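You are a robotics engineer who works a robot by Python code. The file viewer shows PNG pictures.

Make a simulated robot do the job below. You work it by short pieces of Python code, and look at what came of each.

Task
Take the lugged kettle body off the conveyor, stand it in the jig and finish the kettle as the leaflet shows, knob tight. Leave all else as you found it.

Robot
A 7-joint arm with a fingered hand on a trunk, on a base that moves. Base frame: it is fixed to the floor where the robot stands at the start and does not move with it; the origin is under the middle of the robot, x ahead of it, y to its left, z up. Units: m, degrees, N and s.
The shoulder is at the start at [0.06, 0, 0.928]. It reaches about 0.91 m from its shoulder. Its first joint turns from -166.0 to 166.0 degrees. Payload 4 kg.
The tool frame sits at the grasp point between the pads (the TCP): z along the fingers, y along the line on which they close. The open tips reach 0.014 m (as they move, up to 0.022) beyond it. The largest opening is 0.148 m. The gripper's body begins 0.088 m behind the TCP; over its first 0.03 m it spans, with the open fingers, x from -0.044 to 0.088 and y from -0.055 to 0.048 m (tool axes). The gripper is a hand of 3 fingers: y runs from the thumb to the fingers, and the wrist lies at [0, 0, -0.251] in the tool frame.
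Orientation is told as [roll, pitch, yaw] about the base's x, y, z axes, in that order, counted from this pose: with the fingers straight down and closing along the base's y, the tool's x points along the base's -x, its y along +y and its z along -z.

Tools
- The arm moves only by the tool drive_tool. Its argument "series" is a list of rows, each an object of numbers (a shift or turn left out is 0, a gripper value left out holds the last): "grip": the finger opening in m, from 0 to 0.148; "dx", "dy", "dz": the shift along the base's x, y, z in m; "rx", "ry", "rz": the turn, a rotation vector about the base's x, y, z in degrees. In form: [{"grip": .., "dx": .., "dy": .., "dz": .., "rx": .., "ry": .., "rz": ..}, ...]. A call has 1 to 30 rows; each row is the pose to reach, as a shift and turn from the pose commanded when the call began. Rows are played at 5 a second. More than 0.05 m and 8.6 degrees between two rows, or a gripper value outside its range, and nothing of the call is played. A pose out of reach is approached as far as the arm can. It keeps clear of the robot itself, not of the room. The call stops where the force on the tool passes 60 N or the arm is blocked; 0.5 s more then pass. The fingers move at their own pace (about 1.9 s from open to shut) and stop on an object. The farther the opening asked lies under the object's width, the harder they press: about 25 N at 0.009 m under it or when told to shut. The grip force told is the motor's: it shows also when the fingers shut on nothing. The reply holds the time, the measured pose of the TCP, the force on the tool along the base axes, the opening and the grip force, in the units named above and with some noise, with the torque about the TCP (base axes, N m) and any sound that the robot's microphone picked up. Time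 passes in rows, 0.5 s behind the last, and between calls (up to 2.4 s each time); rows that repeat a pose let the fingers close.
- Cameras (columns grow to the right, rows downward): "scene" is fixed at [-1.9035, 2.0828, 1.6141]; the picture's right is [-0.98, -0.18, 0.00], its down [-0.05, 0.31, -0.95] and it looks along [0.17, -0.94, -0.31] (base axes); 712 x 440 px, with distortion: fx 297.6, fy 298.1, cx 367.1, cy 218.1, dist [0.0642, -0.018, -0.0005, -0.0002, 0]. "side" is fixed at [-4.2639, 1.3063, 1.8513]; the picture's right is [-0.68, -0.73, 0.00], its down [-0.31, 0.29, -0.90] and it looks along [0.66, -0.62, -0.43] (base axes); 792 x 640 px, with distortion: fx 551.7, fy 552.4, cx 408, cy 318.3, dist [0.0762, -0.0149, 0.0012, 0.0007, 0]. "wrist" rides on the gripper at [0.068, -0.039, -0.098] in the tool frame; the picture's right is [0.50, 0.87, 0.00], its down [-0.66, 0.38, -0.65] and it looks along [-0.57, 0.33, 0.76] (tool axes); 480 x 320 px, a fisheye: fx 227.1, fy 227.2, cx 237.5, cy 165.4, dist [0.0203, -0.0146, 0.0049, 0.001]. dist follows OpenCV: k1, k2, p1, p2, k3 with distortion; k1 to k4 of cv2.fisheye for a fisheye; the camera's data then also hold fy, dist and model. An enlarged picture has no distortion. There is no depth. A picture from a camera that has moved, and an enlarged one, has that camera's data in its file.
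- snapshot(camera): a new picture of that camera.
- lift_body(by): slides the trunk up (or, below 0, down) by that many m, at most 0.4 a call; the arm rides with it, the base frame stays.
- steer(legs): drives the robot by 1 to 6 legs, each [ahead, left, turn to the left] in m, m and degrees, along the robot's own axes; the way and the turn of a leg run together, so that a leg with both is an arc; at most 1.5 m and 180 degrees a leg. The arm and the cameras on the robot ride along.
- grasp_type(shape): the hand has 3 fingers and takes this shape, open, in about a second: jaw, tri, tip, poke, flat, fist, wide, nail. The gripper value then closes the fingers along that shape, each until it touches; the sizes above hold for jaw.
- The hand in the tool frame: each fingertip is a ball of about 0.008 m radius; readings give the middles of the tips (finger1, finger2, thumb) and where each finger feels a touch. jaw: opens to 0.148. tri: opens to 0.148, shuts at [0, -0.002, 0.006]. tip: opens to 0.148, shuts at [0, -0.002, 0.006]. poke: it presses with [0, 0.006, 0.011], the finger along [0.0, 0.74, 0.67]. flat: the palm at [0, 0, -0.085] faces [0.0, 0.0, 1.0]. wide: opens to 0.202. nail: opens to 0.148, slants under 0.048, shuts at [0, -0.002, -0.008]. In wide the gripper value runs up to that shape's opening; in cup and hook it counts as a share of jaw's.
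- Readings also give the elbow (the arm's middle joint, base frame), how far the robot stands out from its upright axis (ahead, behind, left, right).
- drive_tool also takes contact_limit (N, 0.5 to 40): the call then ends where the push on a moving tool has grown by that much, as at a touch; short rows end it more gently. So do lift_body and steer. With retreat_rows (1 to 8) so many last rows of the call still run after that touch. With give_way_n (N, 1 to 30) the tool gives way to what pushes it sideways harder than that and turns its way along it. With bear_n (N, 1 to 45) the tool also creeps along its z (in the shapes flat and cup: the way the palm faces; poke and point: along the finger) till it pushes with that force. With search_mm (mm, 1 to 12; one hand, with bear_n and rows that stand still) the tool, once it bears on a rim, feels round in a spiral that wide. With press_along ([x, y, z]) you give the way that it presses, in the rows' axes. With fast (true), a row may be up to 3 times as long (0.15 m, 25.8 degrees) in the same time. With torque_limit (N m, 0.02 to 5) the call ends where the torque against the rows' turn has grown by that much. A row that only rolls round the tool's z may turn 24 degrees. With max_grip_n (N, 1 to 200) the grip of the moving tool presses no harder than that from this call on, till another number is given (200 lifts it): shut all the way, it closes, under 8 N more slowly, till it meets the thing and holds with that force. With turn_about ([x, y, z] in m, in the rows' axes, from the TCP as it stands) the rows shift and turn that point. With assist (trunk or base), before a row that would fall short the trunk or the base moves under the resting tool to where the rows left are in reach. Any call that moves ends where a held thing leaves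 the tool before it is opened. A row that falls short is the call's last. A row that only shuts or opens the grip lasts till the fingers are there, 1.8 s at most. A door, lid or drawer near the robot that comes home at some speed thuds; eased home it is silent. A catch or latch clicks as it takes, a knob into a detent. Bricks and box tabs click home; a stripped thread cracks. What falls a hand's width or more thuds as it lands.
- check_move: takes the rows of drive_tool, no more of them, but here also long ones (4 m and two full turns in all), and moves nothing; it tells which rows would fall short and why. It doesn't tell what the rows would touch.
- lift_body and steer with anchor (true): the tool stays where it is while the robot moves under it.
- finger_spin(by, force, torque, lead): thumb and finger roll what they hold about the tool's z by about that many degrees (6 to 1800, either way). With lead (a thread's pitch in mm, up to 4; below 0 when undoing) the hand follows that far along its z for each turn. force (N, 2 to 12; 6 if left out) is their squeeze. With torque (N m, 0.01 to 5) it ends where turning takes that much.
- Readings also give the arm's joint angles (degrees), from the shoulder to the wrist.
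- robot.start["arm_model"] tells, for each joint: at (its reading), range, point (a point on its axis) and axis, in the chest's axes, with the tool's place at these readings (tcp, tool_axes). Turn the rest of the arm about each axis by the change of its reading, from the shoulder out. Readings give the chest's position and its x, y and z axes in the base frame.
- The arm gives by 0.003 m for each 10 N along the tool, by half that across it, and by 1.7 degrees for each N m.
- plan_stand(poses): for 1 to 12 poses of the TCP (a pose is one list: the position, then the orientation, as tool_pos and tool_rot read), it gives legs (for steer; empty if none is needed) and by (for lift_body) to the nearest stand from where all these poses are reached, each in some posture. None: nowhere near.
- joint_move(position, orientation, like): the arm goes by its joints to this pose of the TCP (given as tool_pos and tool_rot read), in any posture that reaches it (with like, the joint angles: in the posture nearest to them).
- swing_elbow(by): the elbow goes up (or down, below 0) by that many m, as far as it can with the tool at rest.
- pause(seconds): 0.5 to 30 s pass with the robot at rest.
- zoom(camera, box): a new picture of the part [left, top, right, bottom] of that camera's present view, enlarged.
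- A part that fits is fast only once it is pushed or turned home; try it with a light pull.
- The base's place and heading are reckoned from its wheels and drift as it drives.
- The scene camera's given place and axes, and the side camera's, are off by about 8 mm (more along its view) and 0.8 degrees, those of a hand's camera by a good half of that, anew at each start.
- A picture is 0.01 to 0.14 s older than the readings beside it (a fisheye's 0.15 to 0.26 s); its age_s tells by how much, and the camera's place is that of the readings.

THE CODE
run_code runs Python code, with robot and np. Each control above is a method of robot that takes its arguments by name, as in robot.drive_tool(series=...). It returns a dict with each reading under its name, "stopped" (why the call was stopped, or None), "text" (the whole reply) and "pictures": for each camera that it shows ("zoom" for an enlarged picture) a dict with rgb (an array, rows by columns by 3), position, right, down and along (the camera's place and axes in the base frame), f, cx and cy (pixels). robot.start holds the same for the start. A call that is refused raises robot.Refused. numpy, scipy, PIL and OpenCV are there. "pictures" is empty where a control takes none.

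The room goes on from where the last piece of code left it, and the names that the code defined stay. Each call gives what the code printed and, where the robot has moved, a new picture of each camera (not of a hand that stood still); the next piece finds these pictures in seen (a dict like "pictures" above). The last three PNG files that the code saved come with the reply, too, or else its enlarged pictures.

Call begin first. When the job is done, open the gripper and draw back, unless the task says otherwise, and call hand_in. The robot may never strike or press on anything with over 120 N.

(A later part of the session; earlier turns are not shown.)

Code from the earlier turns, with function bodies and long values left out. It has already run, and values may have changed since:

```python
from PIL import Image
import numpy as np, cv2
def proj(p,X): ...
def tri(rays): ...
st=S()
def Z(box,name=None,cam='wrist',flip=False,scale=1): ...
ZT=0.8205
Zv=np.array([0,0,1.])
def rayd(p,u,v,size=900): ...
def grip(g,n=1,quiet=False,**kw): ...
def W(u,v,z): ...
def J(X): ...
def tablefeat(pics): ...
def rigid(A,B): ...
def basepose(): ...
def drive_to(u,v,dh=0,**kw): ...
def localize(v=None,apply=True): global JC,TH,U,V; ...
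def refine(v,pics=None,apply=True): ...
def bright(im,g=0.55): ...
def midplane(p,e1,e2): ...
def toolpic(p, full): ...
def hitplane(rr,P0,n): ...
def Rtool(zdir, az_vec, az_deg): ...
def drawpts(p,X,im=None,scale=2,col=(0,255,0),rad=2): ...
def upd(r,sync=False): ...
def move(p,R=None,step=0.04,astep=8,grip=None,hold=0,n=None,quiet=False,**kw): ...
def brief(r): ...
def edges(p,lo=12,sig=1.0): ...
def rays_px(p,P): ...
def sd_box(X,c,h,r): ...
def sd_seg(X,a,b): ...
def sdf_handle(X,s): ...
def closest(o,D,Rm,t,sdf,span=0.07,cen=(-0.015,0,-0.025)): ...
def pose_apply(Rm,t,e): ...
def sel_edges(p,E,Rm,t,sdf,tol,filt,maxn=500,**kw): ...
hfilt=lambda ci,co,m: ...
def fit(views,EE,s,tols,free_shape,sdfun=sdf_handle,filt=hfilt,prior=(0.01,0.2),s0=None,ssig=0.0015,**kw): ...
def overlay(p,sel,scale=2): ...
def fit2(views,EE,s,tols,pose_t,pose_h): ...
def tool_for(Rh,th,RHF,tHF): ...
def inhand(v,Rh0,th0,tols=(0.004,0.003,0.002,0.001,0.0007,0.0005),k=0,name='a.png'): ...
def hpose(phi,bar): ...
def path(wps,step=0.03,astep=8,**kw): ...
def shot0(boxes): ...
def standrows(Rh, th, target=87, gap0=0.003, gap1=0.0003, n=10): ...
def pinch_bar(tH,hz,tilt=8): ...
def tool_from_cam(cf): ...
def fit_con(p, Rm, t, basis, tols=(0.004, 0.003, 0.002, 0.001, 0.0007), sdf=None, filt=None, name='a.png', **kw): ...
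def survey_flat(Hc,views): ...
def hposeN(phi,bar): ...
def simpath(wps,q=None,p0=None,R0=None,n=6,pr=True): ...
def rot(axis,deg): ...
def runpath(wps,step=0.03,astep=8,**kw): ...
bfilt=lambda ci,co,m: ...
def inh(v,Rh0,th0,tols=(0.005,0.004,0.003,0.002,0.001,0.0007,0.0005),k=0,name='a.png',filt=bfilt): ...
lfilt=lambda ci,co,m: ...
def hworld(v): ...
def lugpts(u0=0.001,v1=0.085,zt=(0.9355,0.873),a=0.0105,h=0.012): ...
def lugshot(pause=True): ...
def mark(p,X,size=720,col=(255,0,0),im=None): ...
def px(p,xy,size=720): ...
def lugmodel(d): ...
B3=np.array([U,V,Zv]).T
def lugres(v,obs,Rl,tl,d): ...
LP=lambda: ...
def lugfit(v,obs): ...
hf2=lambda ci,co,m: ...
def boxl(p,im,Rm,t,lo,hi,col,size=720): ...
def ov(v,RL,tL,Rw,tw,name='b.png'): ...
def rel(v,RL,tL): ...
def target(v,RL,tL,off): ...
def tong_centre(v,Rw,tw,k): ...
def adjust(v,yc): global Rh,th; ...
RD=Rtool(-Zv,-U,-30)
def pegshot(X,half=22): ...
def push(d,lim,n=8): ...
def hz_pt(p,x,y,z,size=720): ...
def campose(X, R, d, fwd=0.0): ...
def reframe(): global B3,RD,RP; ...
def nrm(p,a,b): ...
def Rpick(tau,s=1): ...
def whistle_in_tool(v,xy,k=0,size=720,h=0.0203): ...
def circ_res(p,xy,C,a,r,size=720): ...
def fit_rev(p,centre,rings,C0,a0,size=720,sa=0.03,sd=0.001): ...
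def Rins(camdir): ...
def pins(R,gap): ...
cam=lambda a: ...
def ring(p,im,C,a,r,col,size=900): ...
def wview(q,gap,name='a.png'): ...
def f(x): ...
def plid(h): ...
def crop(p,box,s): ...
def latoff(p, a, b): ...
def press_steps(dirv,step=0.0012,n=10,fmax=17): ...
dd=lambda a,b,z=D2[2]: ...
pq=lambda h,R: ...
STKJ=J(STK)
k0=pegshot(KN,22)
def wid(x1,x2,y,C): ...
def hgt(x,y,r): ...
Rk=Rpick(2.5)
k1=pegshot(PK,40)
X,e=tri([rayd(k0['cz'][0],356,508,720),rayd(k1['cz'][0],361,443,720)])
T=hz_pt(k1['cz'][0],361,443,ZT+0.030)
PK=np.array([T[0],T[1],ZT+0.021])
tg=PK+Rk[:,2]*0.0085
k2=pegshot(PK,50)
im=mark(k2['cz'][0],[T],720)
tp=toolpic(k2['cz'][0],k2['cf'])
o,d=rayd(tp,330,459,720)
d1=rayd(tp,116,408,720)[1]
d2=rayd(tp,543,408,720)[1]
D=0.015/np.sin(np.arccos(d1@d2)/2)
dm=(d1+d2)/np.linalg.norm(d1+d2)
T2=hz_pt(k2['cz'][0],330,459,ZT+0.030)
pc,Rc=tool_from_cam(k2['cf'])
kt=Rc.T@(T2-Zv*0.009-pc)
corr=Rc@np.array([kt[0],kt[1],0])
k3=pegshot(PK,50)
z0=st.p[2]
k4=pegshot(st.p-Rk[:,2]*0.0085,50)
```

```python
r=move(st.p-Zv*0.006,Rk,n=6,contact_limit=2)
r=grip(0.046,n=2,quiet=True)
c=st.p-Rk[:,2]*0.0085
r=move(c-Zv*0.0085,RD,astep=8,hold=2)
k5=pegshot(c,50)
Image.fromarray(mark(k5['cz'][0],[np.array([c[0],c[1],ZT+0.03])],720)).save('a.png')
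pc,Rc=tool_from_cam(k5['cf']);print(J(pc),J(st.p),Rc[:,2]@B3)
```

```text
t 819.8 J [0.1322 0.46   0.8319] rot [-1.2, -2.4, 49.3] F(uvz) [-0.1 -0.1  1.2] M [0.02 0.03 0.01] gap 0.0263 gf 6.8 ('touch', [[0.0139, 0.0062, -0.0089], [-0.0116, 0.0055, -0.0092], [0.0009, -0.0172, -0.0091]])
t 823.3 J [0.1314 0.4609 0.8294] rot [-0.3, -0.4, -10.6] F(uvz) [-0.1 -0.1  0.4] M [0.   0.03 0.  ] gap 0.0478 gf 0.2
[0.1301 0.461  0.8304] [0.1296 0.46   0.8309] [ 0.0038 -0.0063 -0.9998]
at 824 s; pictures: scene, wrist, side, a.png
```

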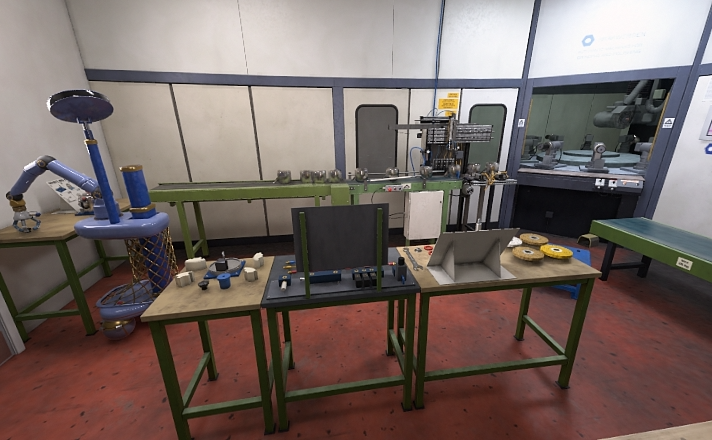

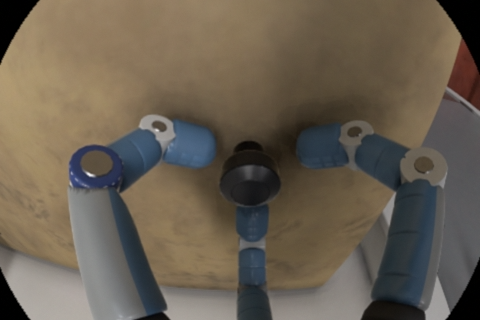

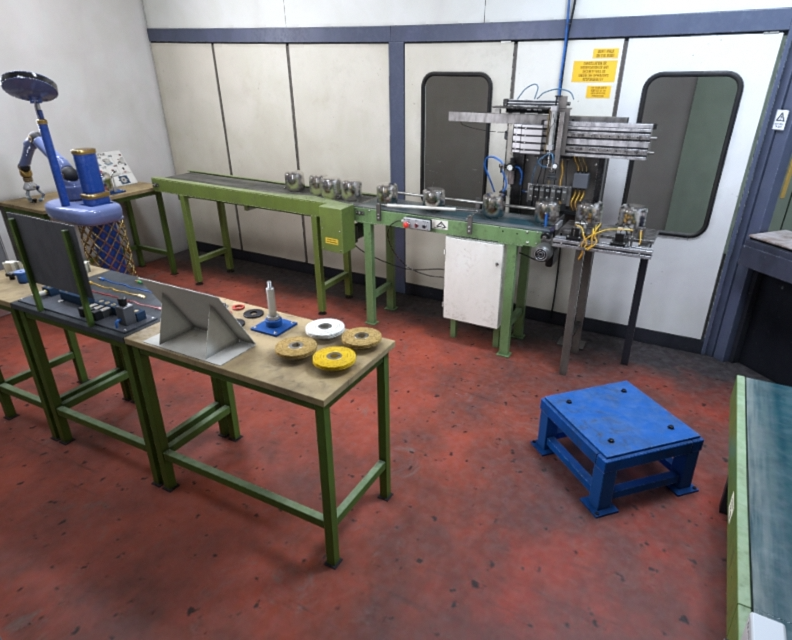

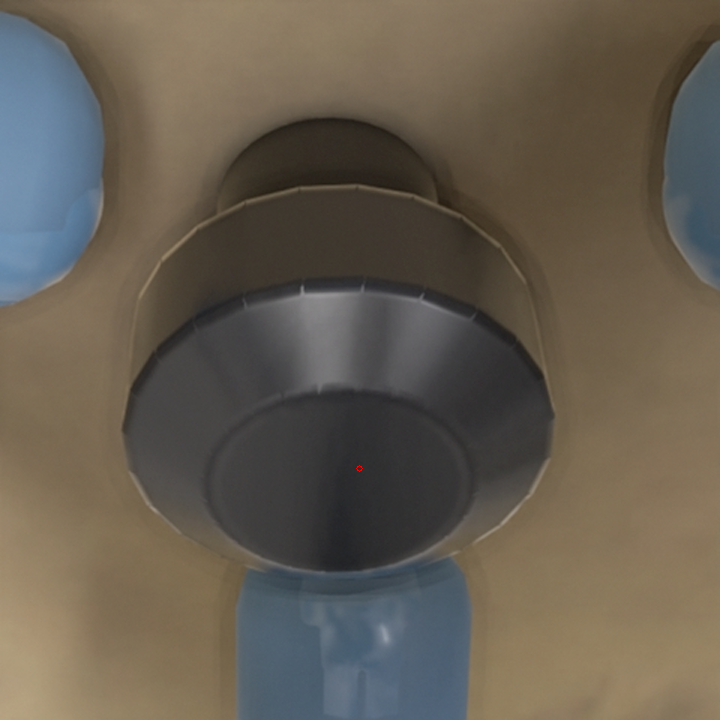

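```python
def headring(v,xl,xr):
    tp=toolpic(v['cz'][0],v['cf']);o,d1=rayd(tp,*xl,720);d2=rayd(tp,*xr,720)[1]
    D=0.015/np.sin(np.arccos(d1@d2)/2);dm=(d1+d2)/np.linalg.norm(d1+d2);return o+dm*D
print('ring (tool)',headring(k5,(123,432),(554,420)))
T5=hz_pt(k5['cz'][0],341,479,ZT+0.030);pc,Rc=tool_from_cam(k5['cf'])
kt=Rc.T@(T5-Zv*0.009-pc);print('head mid in tool',kt)
corr=Rc@(kt-np.array([0.0005,-0.0005,-0.0083]));print(corr@B3)
r=move(st.p+corr,RD,n=2,hold=2)
r=grip(0.0,n=4,max_grip_n=5)
k6=pegshot(st.p+Zv*0.0085,50)
r=grip(0.0,n=2,max_grip_n=8,quiet=True)
zg=st.p[2];print('zg',zg,J(tool_from_cam(k6['cf'])[0]))
r=move(st.p+Zv*0.024,RD,step=0.008,hold=2)
k7=pegshot(st.p+Zv*0.0085,50)
Image.fromarray(mark(k6['cz'][0],[st.p+Zv*(0.0175-0.024)],720)).save('a.png')
Image.fromarray(mark(k7['cz'][0],[st.p+Zv*0.0175],720)).save('b.png')
```

```text
ring (tool) [-0.0014 -0.002  -0.0155]
head mid in tool [-0.0017 -0.0016 -0.0111]
[ 0.0014 -0.002   0.0028]
t 824.7 J [0.1331 0.4598 0.8333] rot [-0.3, -0.3, -10.4] F(uvz) [ 0.3 -0.2  0.3] M [ 0.01 -0.03 -0.03] gap 0.0478 gf 0.0
t 826.7 J [0.133  0.4599 0.8331] rot [-0.3, -0.3, -10.4] F(uvz) [0.  0.  0.1] M [ 0.02 -0.01  0.01] gap 0.0275 gf 5.0 ('touch', [[0.0132, 0.008, -0.0091], [-0.0119, 0.007, -0.0097], [-0.0004, -0.0164, -0.0079]])
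[[0.0175, 0.0101, -0.0087], [-0.0177, 0.0098, -0.0089], [0.0001, -0.0217, -0.0083]] [('touch', [[0.0132, 0.008, -0.0091], [-0.0119, 0.007, -0.0097], [-0.0004, -0.0164, -0.0079]])]
zg 0.8337140896507369 [0.1322 0.4596 0.8342]
t 829.0 J [0.1337 0.4592 0.8575] rot [-0.3, -0.3, -10.4] F(uvz) [-0.1 -0.2 -0.1] M [-0.04 -0.01  0.01] gap 0.0266 gf 8.2 ('touch', [[0.0136, 0.0069, -0.0094], [-0.0122, 0.0062, -0.0095], [-0.0004, -0.0155, -0.0096]])
at 830 s; pictures: scene, wrist, side, a.png, b.png
```

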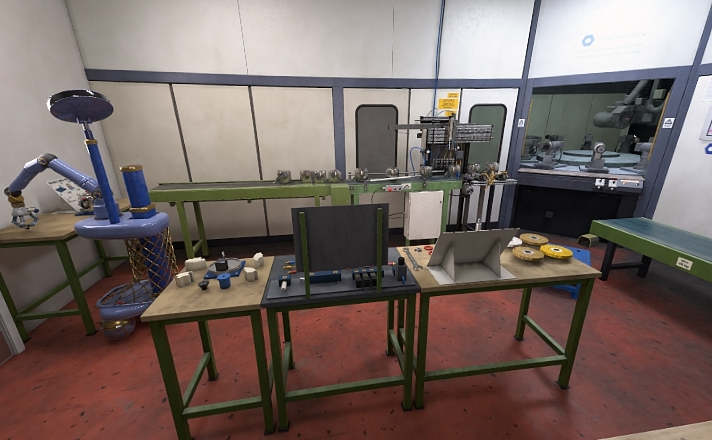

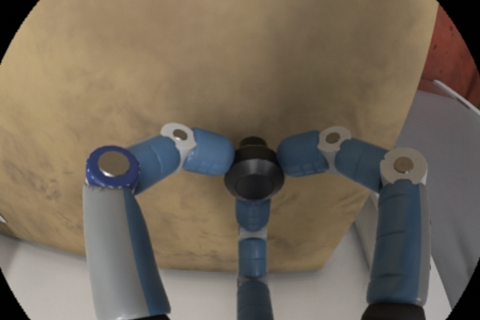

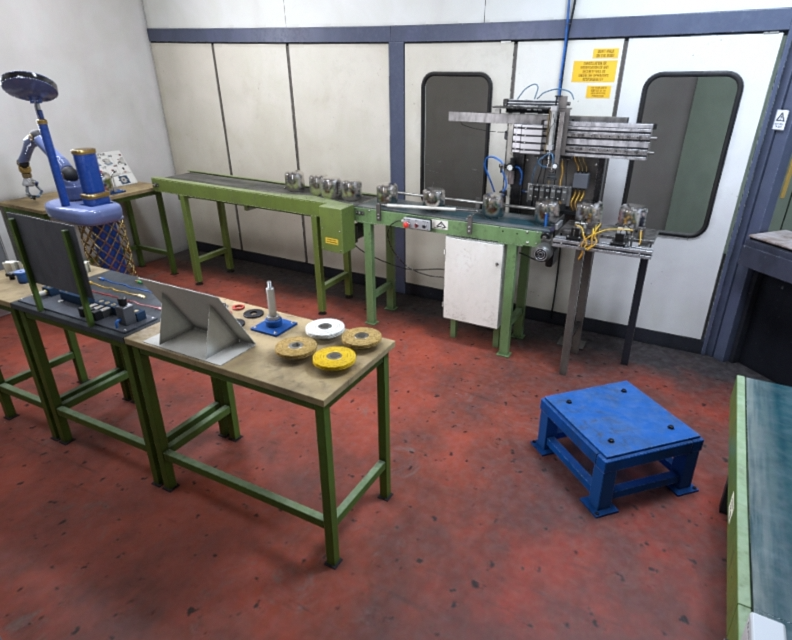

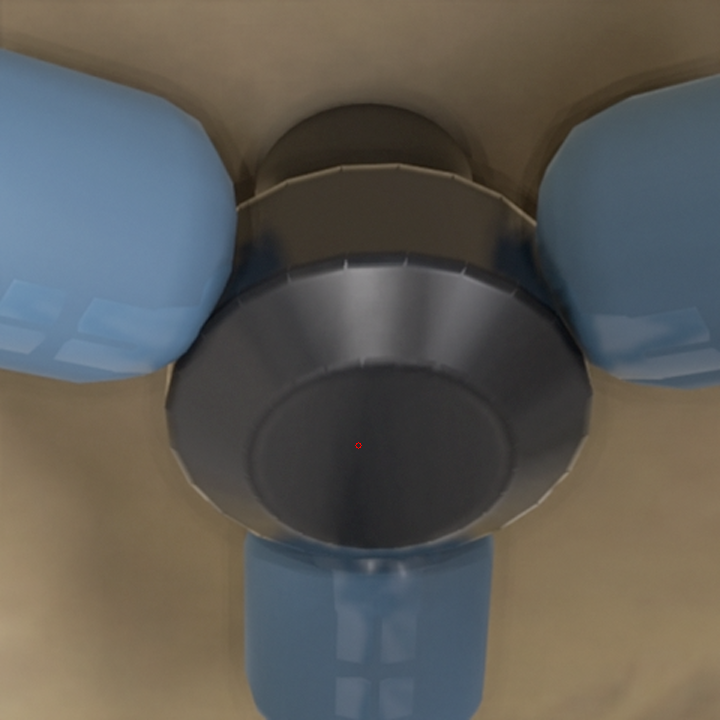

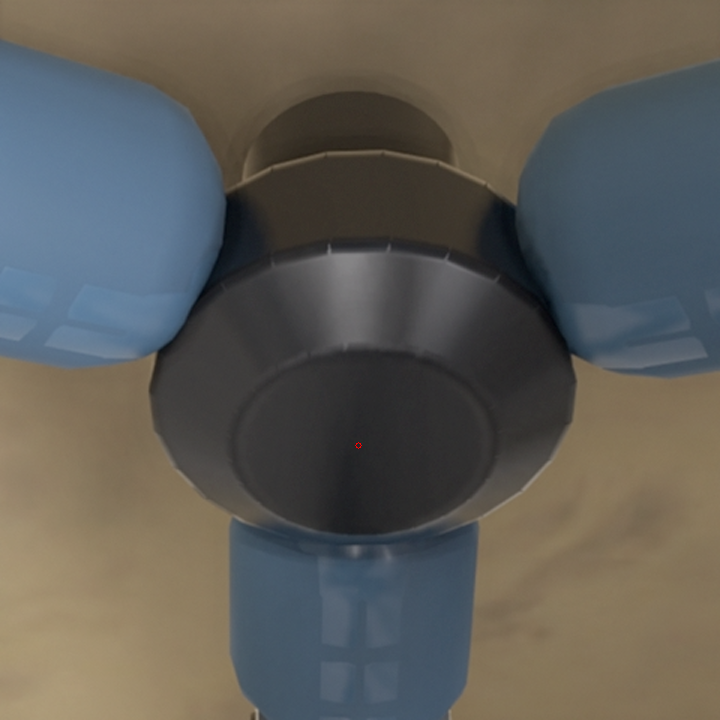

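```python
tp=toolpic(k7['cz'][0],k7['cf'])
Ck,ak=fit_rev(tp,[(0.030,(364,441))],[(0.026,0.015,[(151,398),(576,385),(360,239),(182,471),(552,460),(272,256),(448,250)]),(0.016,0.015,[(355,151),(270,168),(441,162)]),(0,0.009,[(352,91),(270,128),(430,124)])],np.array([0,0,0.0135]),np.array([0,0,-1.]))
print(headring(k7,(151,398),(576,385)))
r=runpath([(W(0.10,0.44,0.95),RD),(W(-0.02,0.44,1.07),RD)],step=0.035)
print(st.last['joint angles'],st.last['chest position'],basepose())
```

```text
C [-0.0002  0.0005  0.0132] a [-0.0031 -0.0186 -0.9998] dang 1.08 rms 1.1
[ 0.0004 -0.0005 -0.0125]
t 831.6 J [-0.019   0.443   1.0701] rot [-0.2, -0.3, -10.5] F(uvz) [ 0.3 -0.1  0. ] M [0.01 0.03 0.01] gap 0.0266 gf 7.9 ('touch', [[0.012, 0.0066, -0.0093], [-0.0114, 0.0072, -0.0086], [0.0001, -0.0158, -0.0092]])
[5.3, 0.1, 2.2, 112.6, -0.3, 67.1, -63.1] [0.2214, 0.2762, 1.075] (array([-0.4284,  0.4601]), np.float64(0.16248172372344527))
at 832 s; pictures: scene, wrist, side
```

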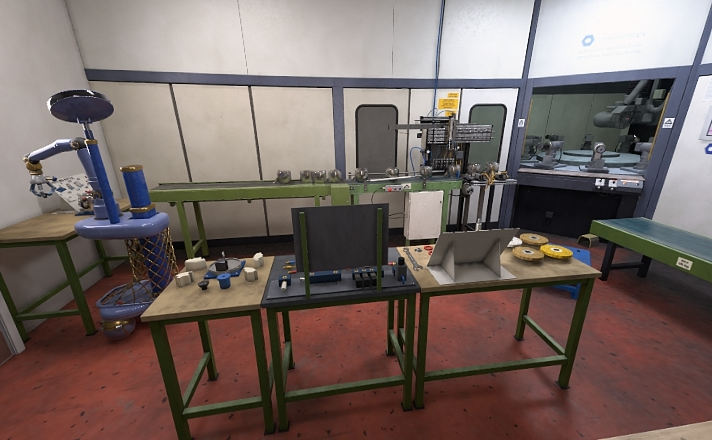

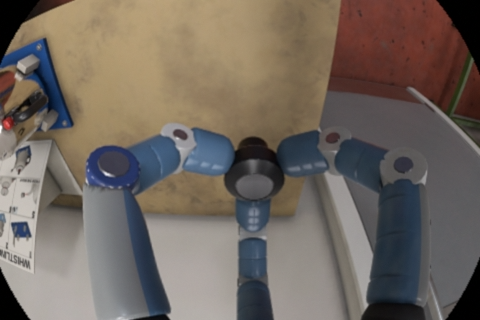

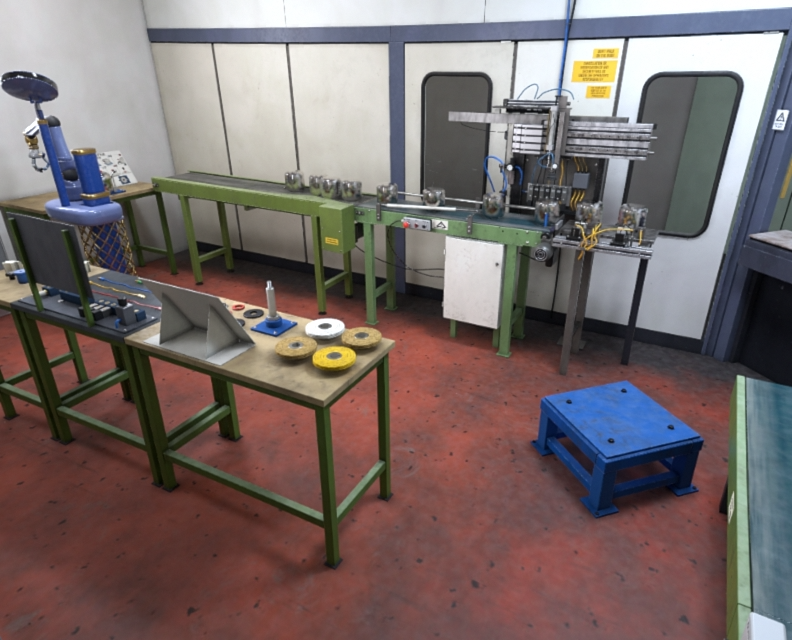

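```python
r=drive_to(-0.435,0.035)
r=runpath([(W(0.0,0.15,1.07),RD),(W(0.05,0.28,1.04),RD),(W(0.05,0.28,0.98),RD)],step=0.035)
r=move(st.p,RD,n=2,quiet=True)
v=localize();reframe();print(basepose(),st.last['joint angles'])
```

```text
t 834.6 J [-0.0247  0.0061  1.0701] rot [-0.3, 0.0, -10.1] F(uvz) [ 0.2 -0.2 -0.3] M [-0.04  0.    0.01] gap 0.0266 gf 7.9 ('touch', [[0.0122, 0.0068, -0.0083], [-0.0121, 0.0065, -0.0092], [0.0007, -0.016, -0.0089]])
base (array([-0.4362,  0.0217]), np.float64(0.06248172372344385))
t 837.5 J [0.0504 0.2802 0.98  ] rot [-0.1, 0.0, -10.7] F(uvz) [-0.2  0.2  0.3] M [ 0.01 -0.03  0.02] gap 0.0263 gf 8.3 ('touch', [[0.0122, 0.0074, -0.0097], [-0.0125, 0.0067, -0.0089], [-0.0005, -0.0162, -0.0093]])
loc 670 [0.2527 0.321 ] [-2.629   2.5284] -0.108 0.9946
(array([-0.4394,  0.0259]), np.float64(-0.04566708430995092)) [-19.8, 29.6, 15.3, 89.7, -8.5, 61.8, -22.3]
at 838 s; pictures: scene, wrist, side, 1486_zoom.png, 1487_zoom.png, 1488_zoom.png
```

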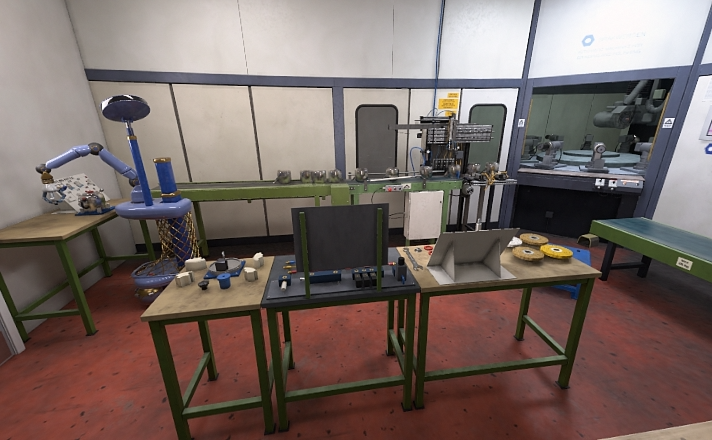

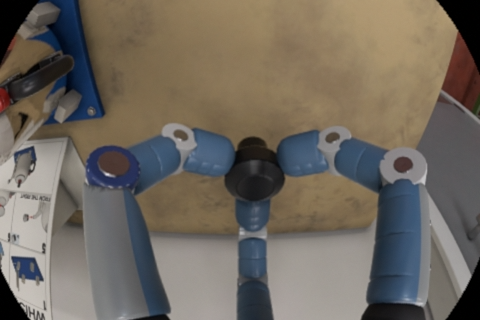

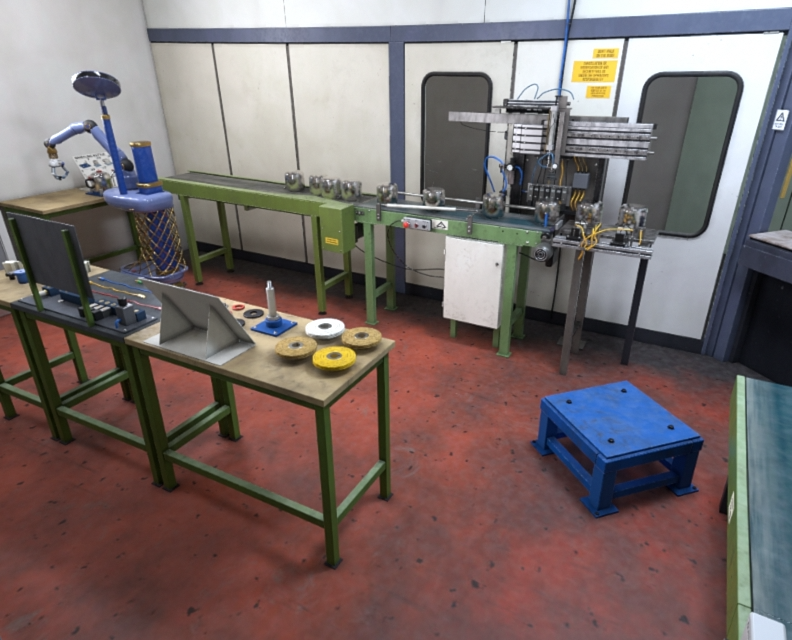

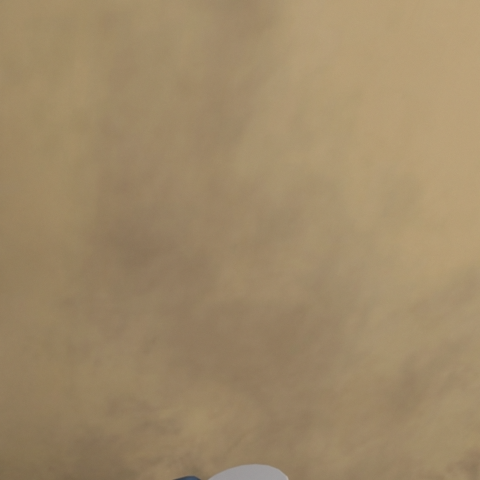

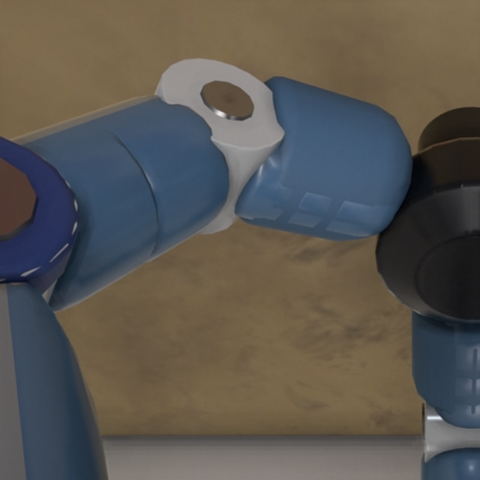

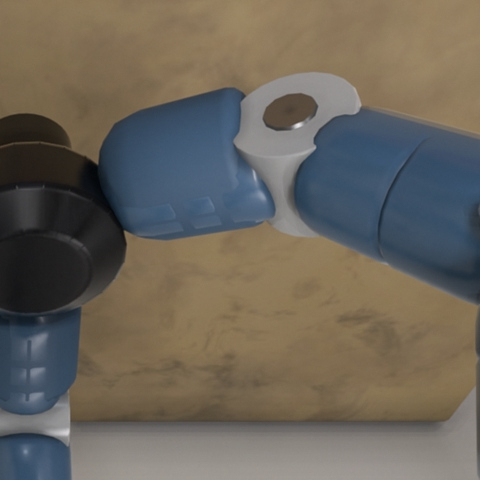

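```python
print(STKJ)
STK=W(*STKJ)
r=runpath([(W(0.05,0.28,1.07),RD),(W(STKJ[0],STKJ[1],1.07),RD),(W(STKJ[0],STKJ[1],1.05),RD)],step=0.03)
r=move(st.p,RD,n=2,quiet=True)
s1=pegshot(STK,30)
Image.fromarray(mark(s1['cz'][0],[STK],720)).save('a.png');print(st.last['joint angles'])
```

```text
[-0.     -0.0013  1.0112]
t 841.9 J [ 0.0007 -0.0012  1.0526] rot [0.0, 0.0, -10.7] F(uvz) [-0.6  0.5 -1.2] M [-0.   -0.03 -0.03] gap 0.0263 gf 8.1 ('touch', [[0.0118, 0.0082, -0.0079], [-0.0128, 0.0067, -0.0092], [-0.0004, -0.0158, -0.0089]])
[8.4, 6.0, 4.0, 109.3, -0.5, 64.7, -63.8]
at 843 s; pictures: scene, wrist, side, a.png
```

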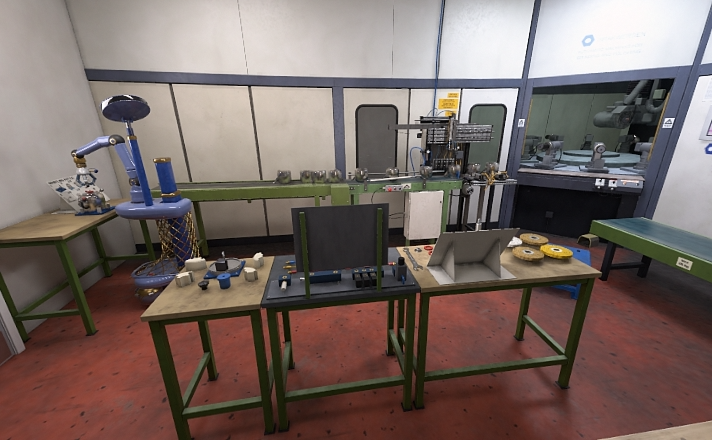

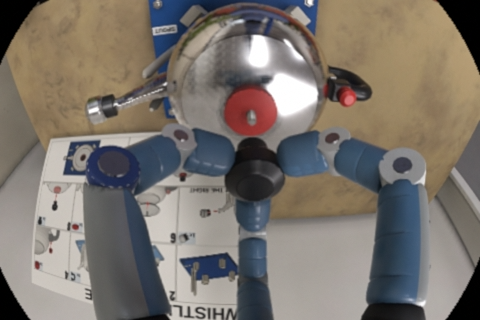

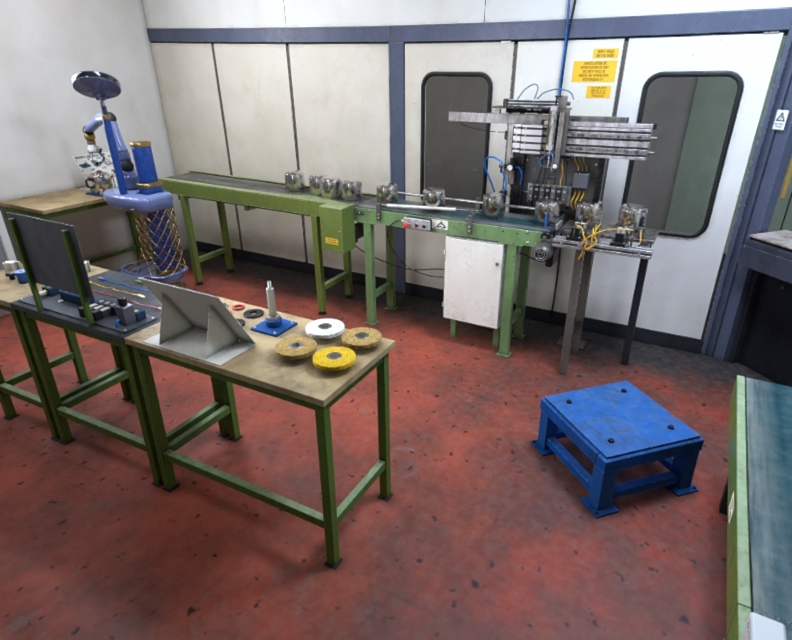

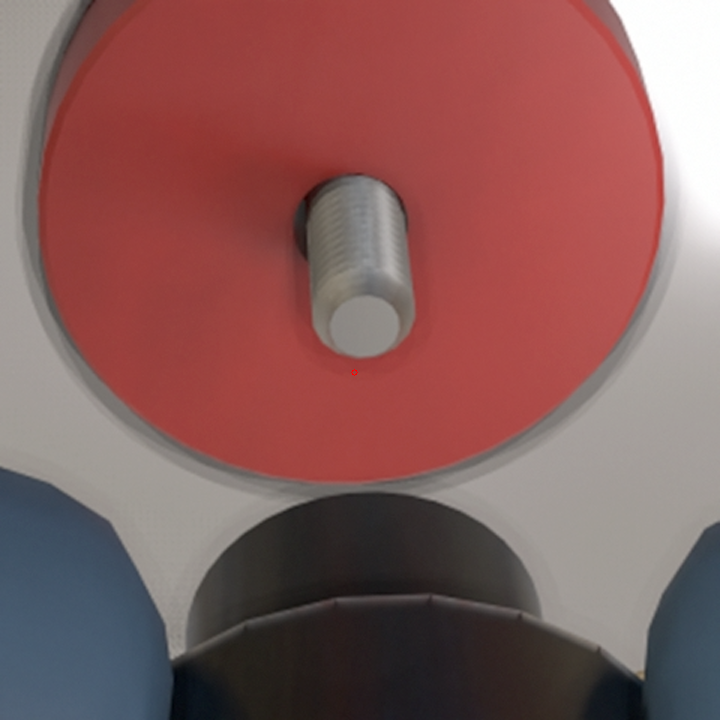

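```python
def Ry(a): return rot(Zv,a)@RD
def yawto(a,p=None,**kw):
    global YAW
    p=st.p if p is None else p
    n=int(max(1,np.ceil(abs(a-YAW)/12)))
    rows=[dict(dx=float((p-st.p)[0]*i/n),dy=float((p-st.p)[1]*i/n),dz=float((p-st.p)[2]*i/n),rz=float((a-YAW)*i/n)) for i in range(1,n+1)]
    r=robot.drive_tool(series=rows,**kw);st.last=r;st.p=np.array(p);st.R=Ry(a);YAW=a;brief(r);print(r['joint angles']);return r
YAW=0
def meanpose(n=6):
    P=[];
    for i in range(n):
        r=robot.pause(seconds=0.5);P.append(r['tool_pos'])
    st.last=r;return np.mean(P,0),np.std(P,0)
m1=meanpose();print(J(m1[0]),m1[1],J(tool_from_cam(s1['cf'])[0]))
r=yawto(-90);m2=meanpose();s2=pegshot(STK,30);print(J(m2[0]),m2[1],J(tool_from_cam(s2['cf'])[0]))
r=yawto(90);m3=meanpose();s3=pegshot(STK,30);print(J(m3[0]),m3[1],J(tool_from_cam(s3['cf'])[0]))
Image.fromarray(mark(s2['cz'][0],[STK],720)).save('a.png')
Image.fromarray(mark(s3['cz'][0],[STK],720)).save('b.png')
```

```text
[ 0.0003 -0.0013  1.0523] [0. 0. 0.] [-0.0005 -0.0019  1.0504]
t 848.0 J [0.0009 0.0002 1.0488] rot [0.1, -0.2, -100.3] F(uvz) [-1.   0.5  0.5] M [ 0.03 -0.01 -0.03] gap 0.0257 gf 7.9 ('touch', [[0.012, 0.0081, -0.0079], [-0.0134, 0.0065, -0.008], [-0.0005, -0.0151, -0.0085]])
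[3.0, 6.1, -1.5, 109.3, 0.0, 64.4, 25.7]
[0.002  0.0002 1.049 ] [0. 0. 0.] [ 0.001  -0.0002  1.0499]
t 855.2 J [ 0.0012 -0.001   1.0501] rot [0.2, 0.0, 79.4] F(uvz) [-0.4  0.7 -0.7] M [-0.04 -0.02 -0.01] gap 0.026 gf 7.9 ('touch', [[0.0116, 0.0081, -0.0089], [-0.0128, 0.0075, -0.0086], [0.0001, -0.0159, -0.0092]])
[12.8, 6.3, 8.8, 109.1, -1.0, 64.9, -153.4]
[ 0.0012 -0.0011  1.0501] [0. 0. 0.] [ 0.0005 -0.0014  1.051 ]
at 859 s; pictures: scene, wrist, side, a.png, b.png
```

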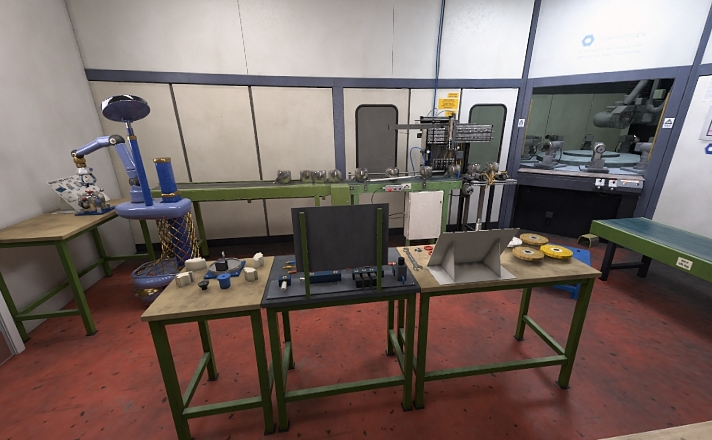

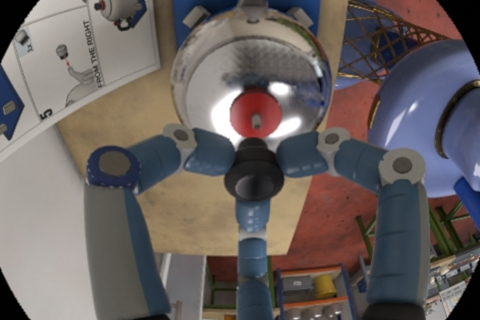

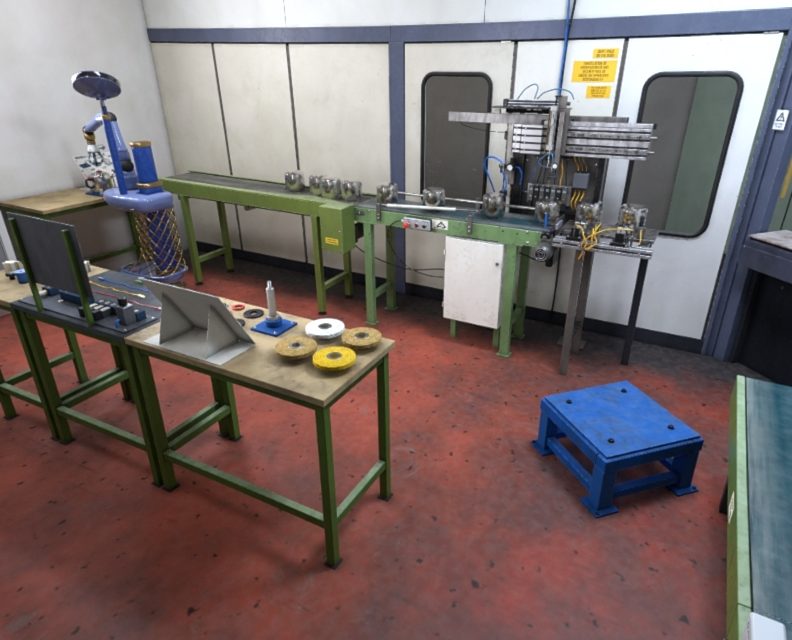

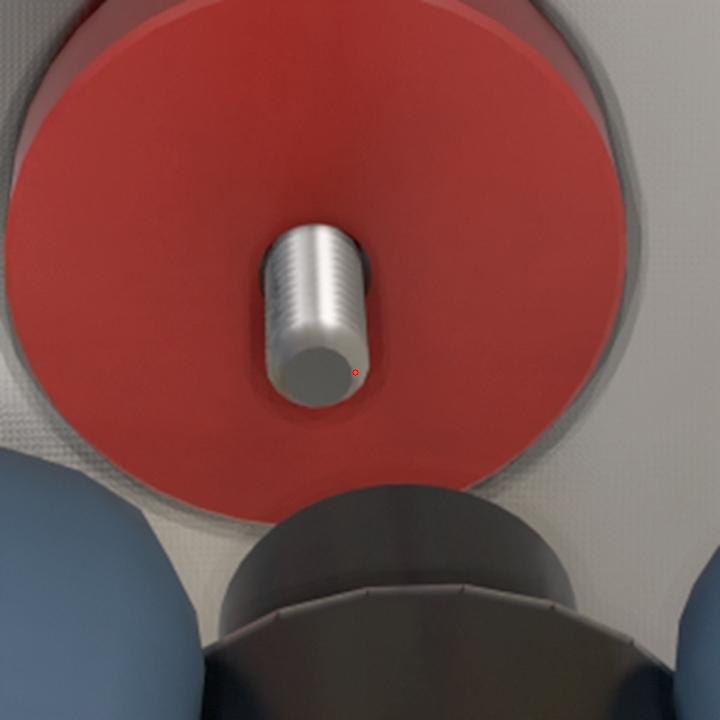

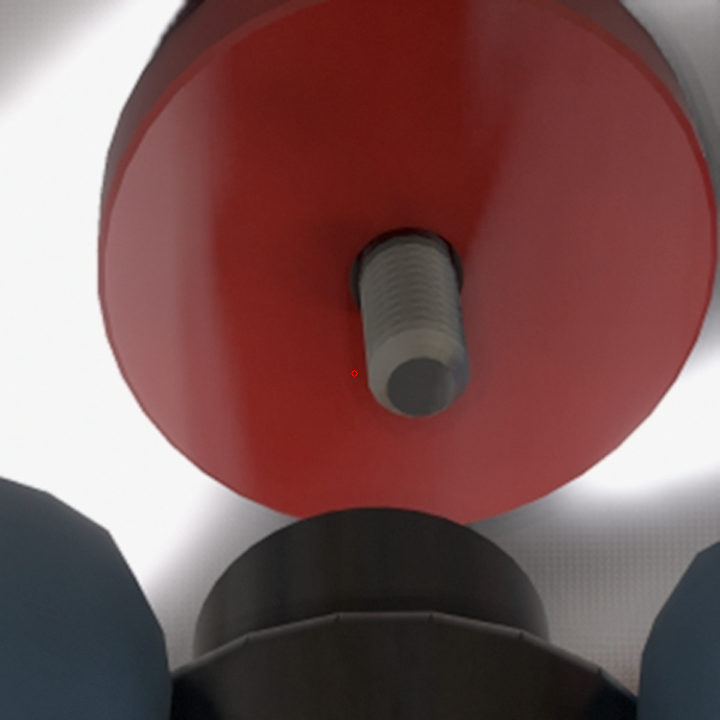

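```python
obs=[(s1,(364,326)),(s2,(321,376)),(s3,(418,387))]
X,e=tri([rayd(v['cz'][0],*xy,720) for v,xy in obs]);print(J(X),e)
# same with commanded poses
def ray_cmd(v,xy,p,R):
    o,d=rayd(toolpic(v['cz'][0],v['cf']),*xy,720);return p+R@o,R@d
X2,e=tri([ray_cmd(v,xy,st.p,Ry(a)) for (v,xy),a in zip(obs,(0,-90,90))]);print(J(X2),e,J(st.p))
for v,xy in obs:
    o,d=rayd(toolpic(v['cz'][0],v['cf']),*xy,720);zt=1.05-X2[2];print(o+d*(zt-o[2])/d[2])
STK=(X+X2)/2;KR=STK.copy()
r=move(STK+Zv*(0.0132+0.012)-st.R@np.array([Ck[0],Ck[1],0]),st.R,step=0.01,hold=3)
s4=pegshot(STK,30)
pc,Rc=tool_from_cam(s4['cf'])
im=mark(s4['cz'][0],[STK],720);im=mark(s4['cz'][0],[pc+Rc@(Ck+np.array([0,0,h])) for h in np.arange(0,0.03,0.002)],720,(0,255,0),im)
Image.fromarray(im).save('a.png');print(J(pc))
```

```text
[-0.0031 -0.001   1.012 ] [0.0004, 0.001, 0.0007]
[-0.0038 -0.0013  1.0127] [0.0007, 0.0006, 0.0007] [-0.     -0.0013  1.05  ]
[ 0.0036 -0.0012  0.0373]
[-0.0019 -0.0026  0.0373]
[0.0026 0.0033 0.0373]
t 859.9 J [-0.0029 -0.0014  1.0372] rot [0.2, 0.0, 79.3] F(uvz) [-0.1  0.  -0.7] M [ 0.   -0.02 -0.02] gap 0.0259 gf 7.9 ('touch', [[0.0124, 0.0071, -0.0081], [-0.0128, 0.0069, -0.0092], [0.0, -0.0159, -0.0094]])
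[-0.0036 -0.0013  1.0385]
at 860 s; pictures: scene, wrist, side, a.png
```

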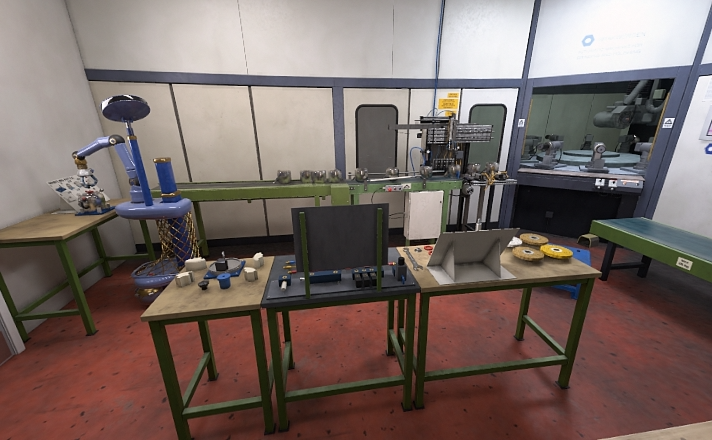

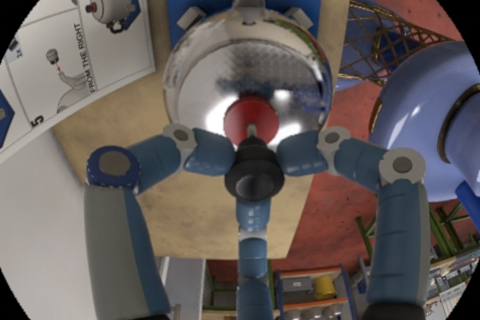

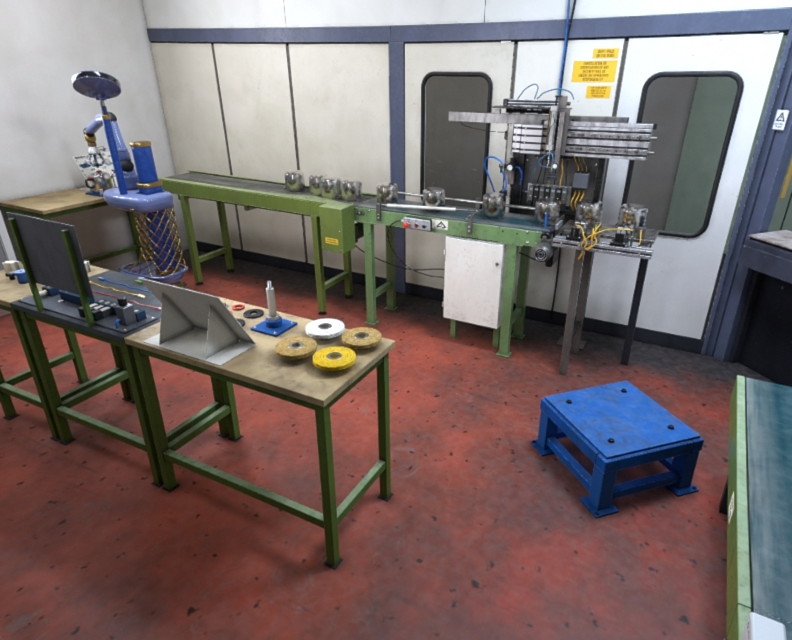

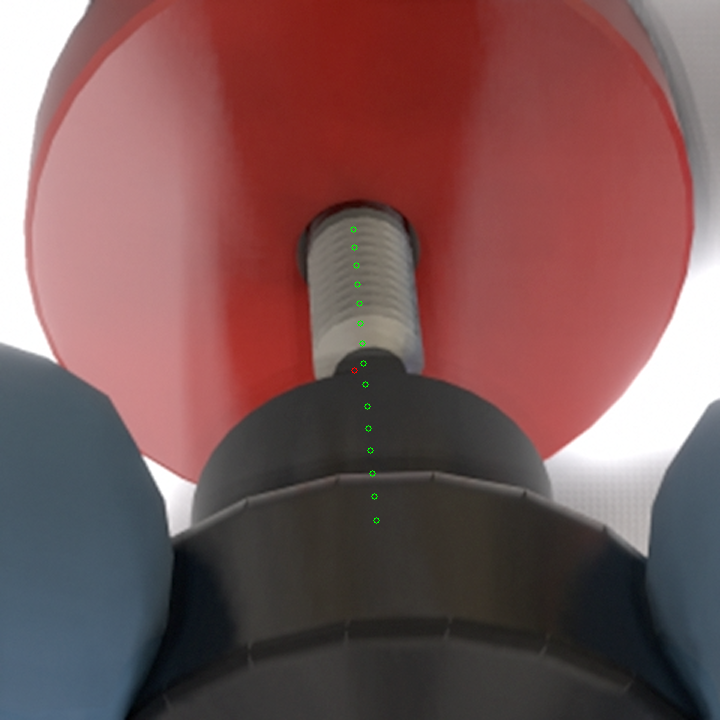

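```python
rt_=np.array(s4['cf']['right']);rt_[2]=0;rt_/=np.linalg.norm(rt_)
r=move(st.p+rt_*0.0004-Zv*0.008,st.R,n=2,hold=2)
r=move(st.p-Zv*0.012,st.R,n=12,contact_limit=2.5)
print(J(st.p))
def look(name='a.png',half=40):
    v=pegshot(STK,half);Image.fromarray(mark(v['cz'][0],[STK],720)).save(name);print('cam tool',J(tool_from_cam(v['cf'])[0]));return v
def ext(name='b.png'):
    ims=[]
    for cam in('scene','side'):
        c=proj(seen[cam],STK)[0];p=Z([c[0]-7,c[1]-6,c[0]+7,c[1]+6],None,cam);ims.append(cv2.resize(bright(p['rgb'],0.8),(560,480),interpolation=cv2.INTER_CUBIC))
    Image.fromarray(np.hstack(ims)).save(name)
s5=look();ext()
```

```text
t 861.3 J [-0.0022 -0.0019  1.0284] rot [0.2, 0.0, 79.3] F(uvz) [-0.  -0.1 -0.2] M [ 0.02 -0.03 -0.03] gap 0.0259 gf 8.1 ('touch', [[0.0117, 0.0072, -0.0082], [-0.0125, 0.0076, -0.0084], [0.0003, -0.0158, -0.0093]])
t 864.1 J [-0.0034 -0.0005  1.0174] rot [0.2, 0.0, 79.3] F(uvz) [-1.2 -0.1 -0.3] M [0.03 0.02 0.02] gap 0.0259 gf 7.9 ('touch', [[0.0124, 0.0083, -0.0092], [-0.0124, 0.0076, -0.0092], [-0.0005, -0.0163, -0.0096]])
[-0.0035 -0.0015  1.0175]
cam tool [-0.0024 -0.0008  1.0174]
at 865 s; pictures: scene, wrist, side, a.png, b.png
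```

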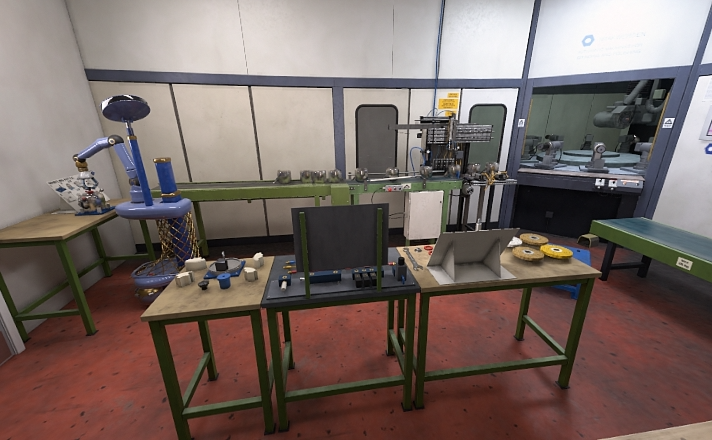

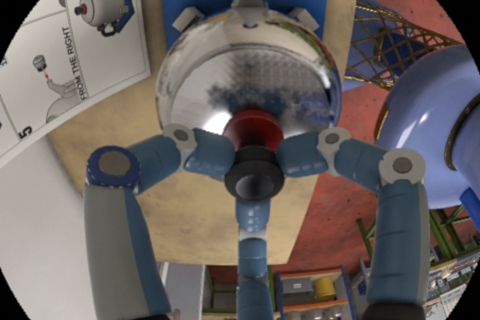

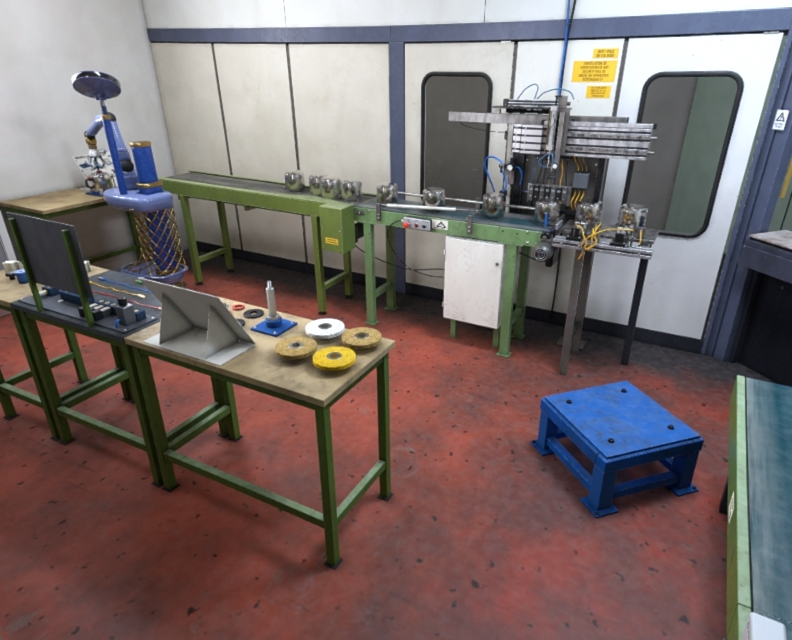

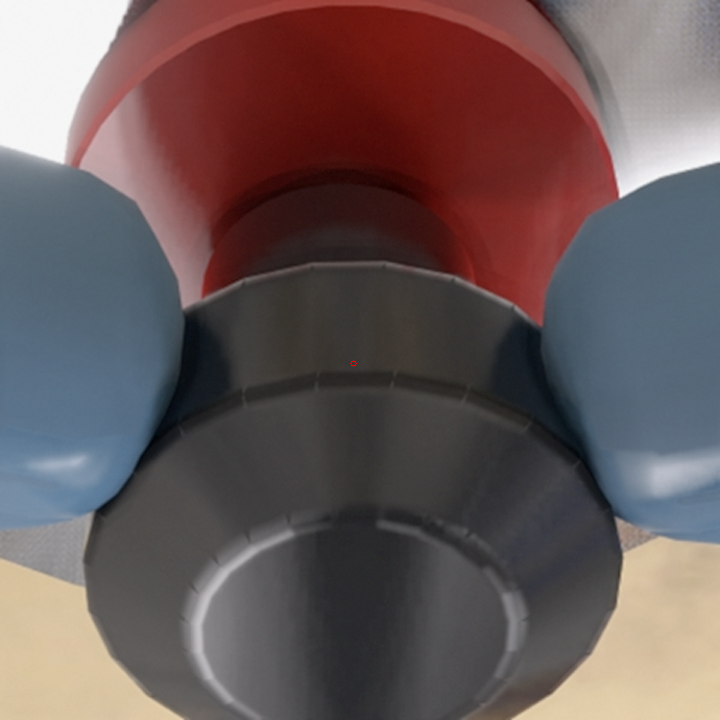

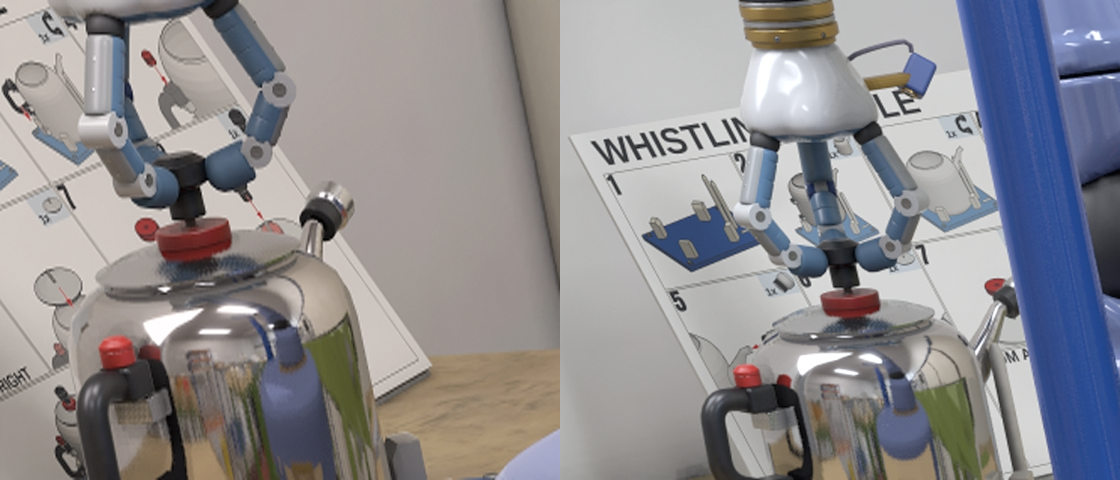

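```python
r=move(st.p-Zv*0.006,st.R,n=10,contact_limit=2.5)
print(J(st.p))
s6=look();
def ext(name='b.png',h=4):
    ims=[]
    for cam in('scene','side'):
        c=proj(seen[cam],STK)[0];p=Z([c[0]-h,c[1]-h,c[0]+h,c[1]+h],None,cam);print(p['rgb'].shape,p['f']);ims.append(cv2.resize(bright(p['rgb'],0.8),(600,600),interpolation=cv2.INTER_CUBIC))
    Image.fromarray(np.hstack(ims)).save(name)
ext()
```

```text
t 865.6 J [-0.0034 -0.0004  1.0169] rot [0.1, 0.0, 79.3] F(uvz) [-1.4  0.8 -2. ] M [ 0.01 -0.03  0.  ] gap 0.0259 gf 7.6 ('touch', [[0.0117, 0.0081, -0.009], [-0.013, 0.0068, -0.0086], [-0.0002, -0.0159, -0.0092]])
  >> ["stopped in row 2: the force on the tool changed by as much as was asked; the commanded pose now lies on the row's line, as far along as the tool got"]
[-0.0035 -0.0015  1.0169]
cam tool [-0.0024 -0.0008  1.017 ]
(443, 712, 3) 4849.6
(639, 792, 3) 8812.4
at 866 s; pictures: scene, wrist, side, a.png, b.png
```

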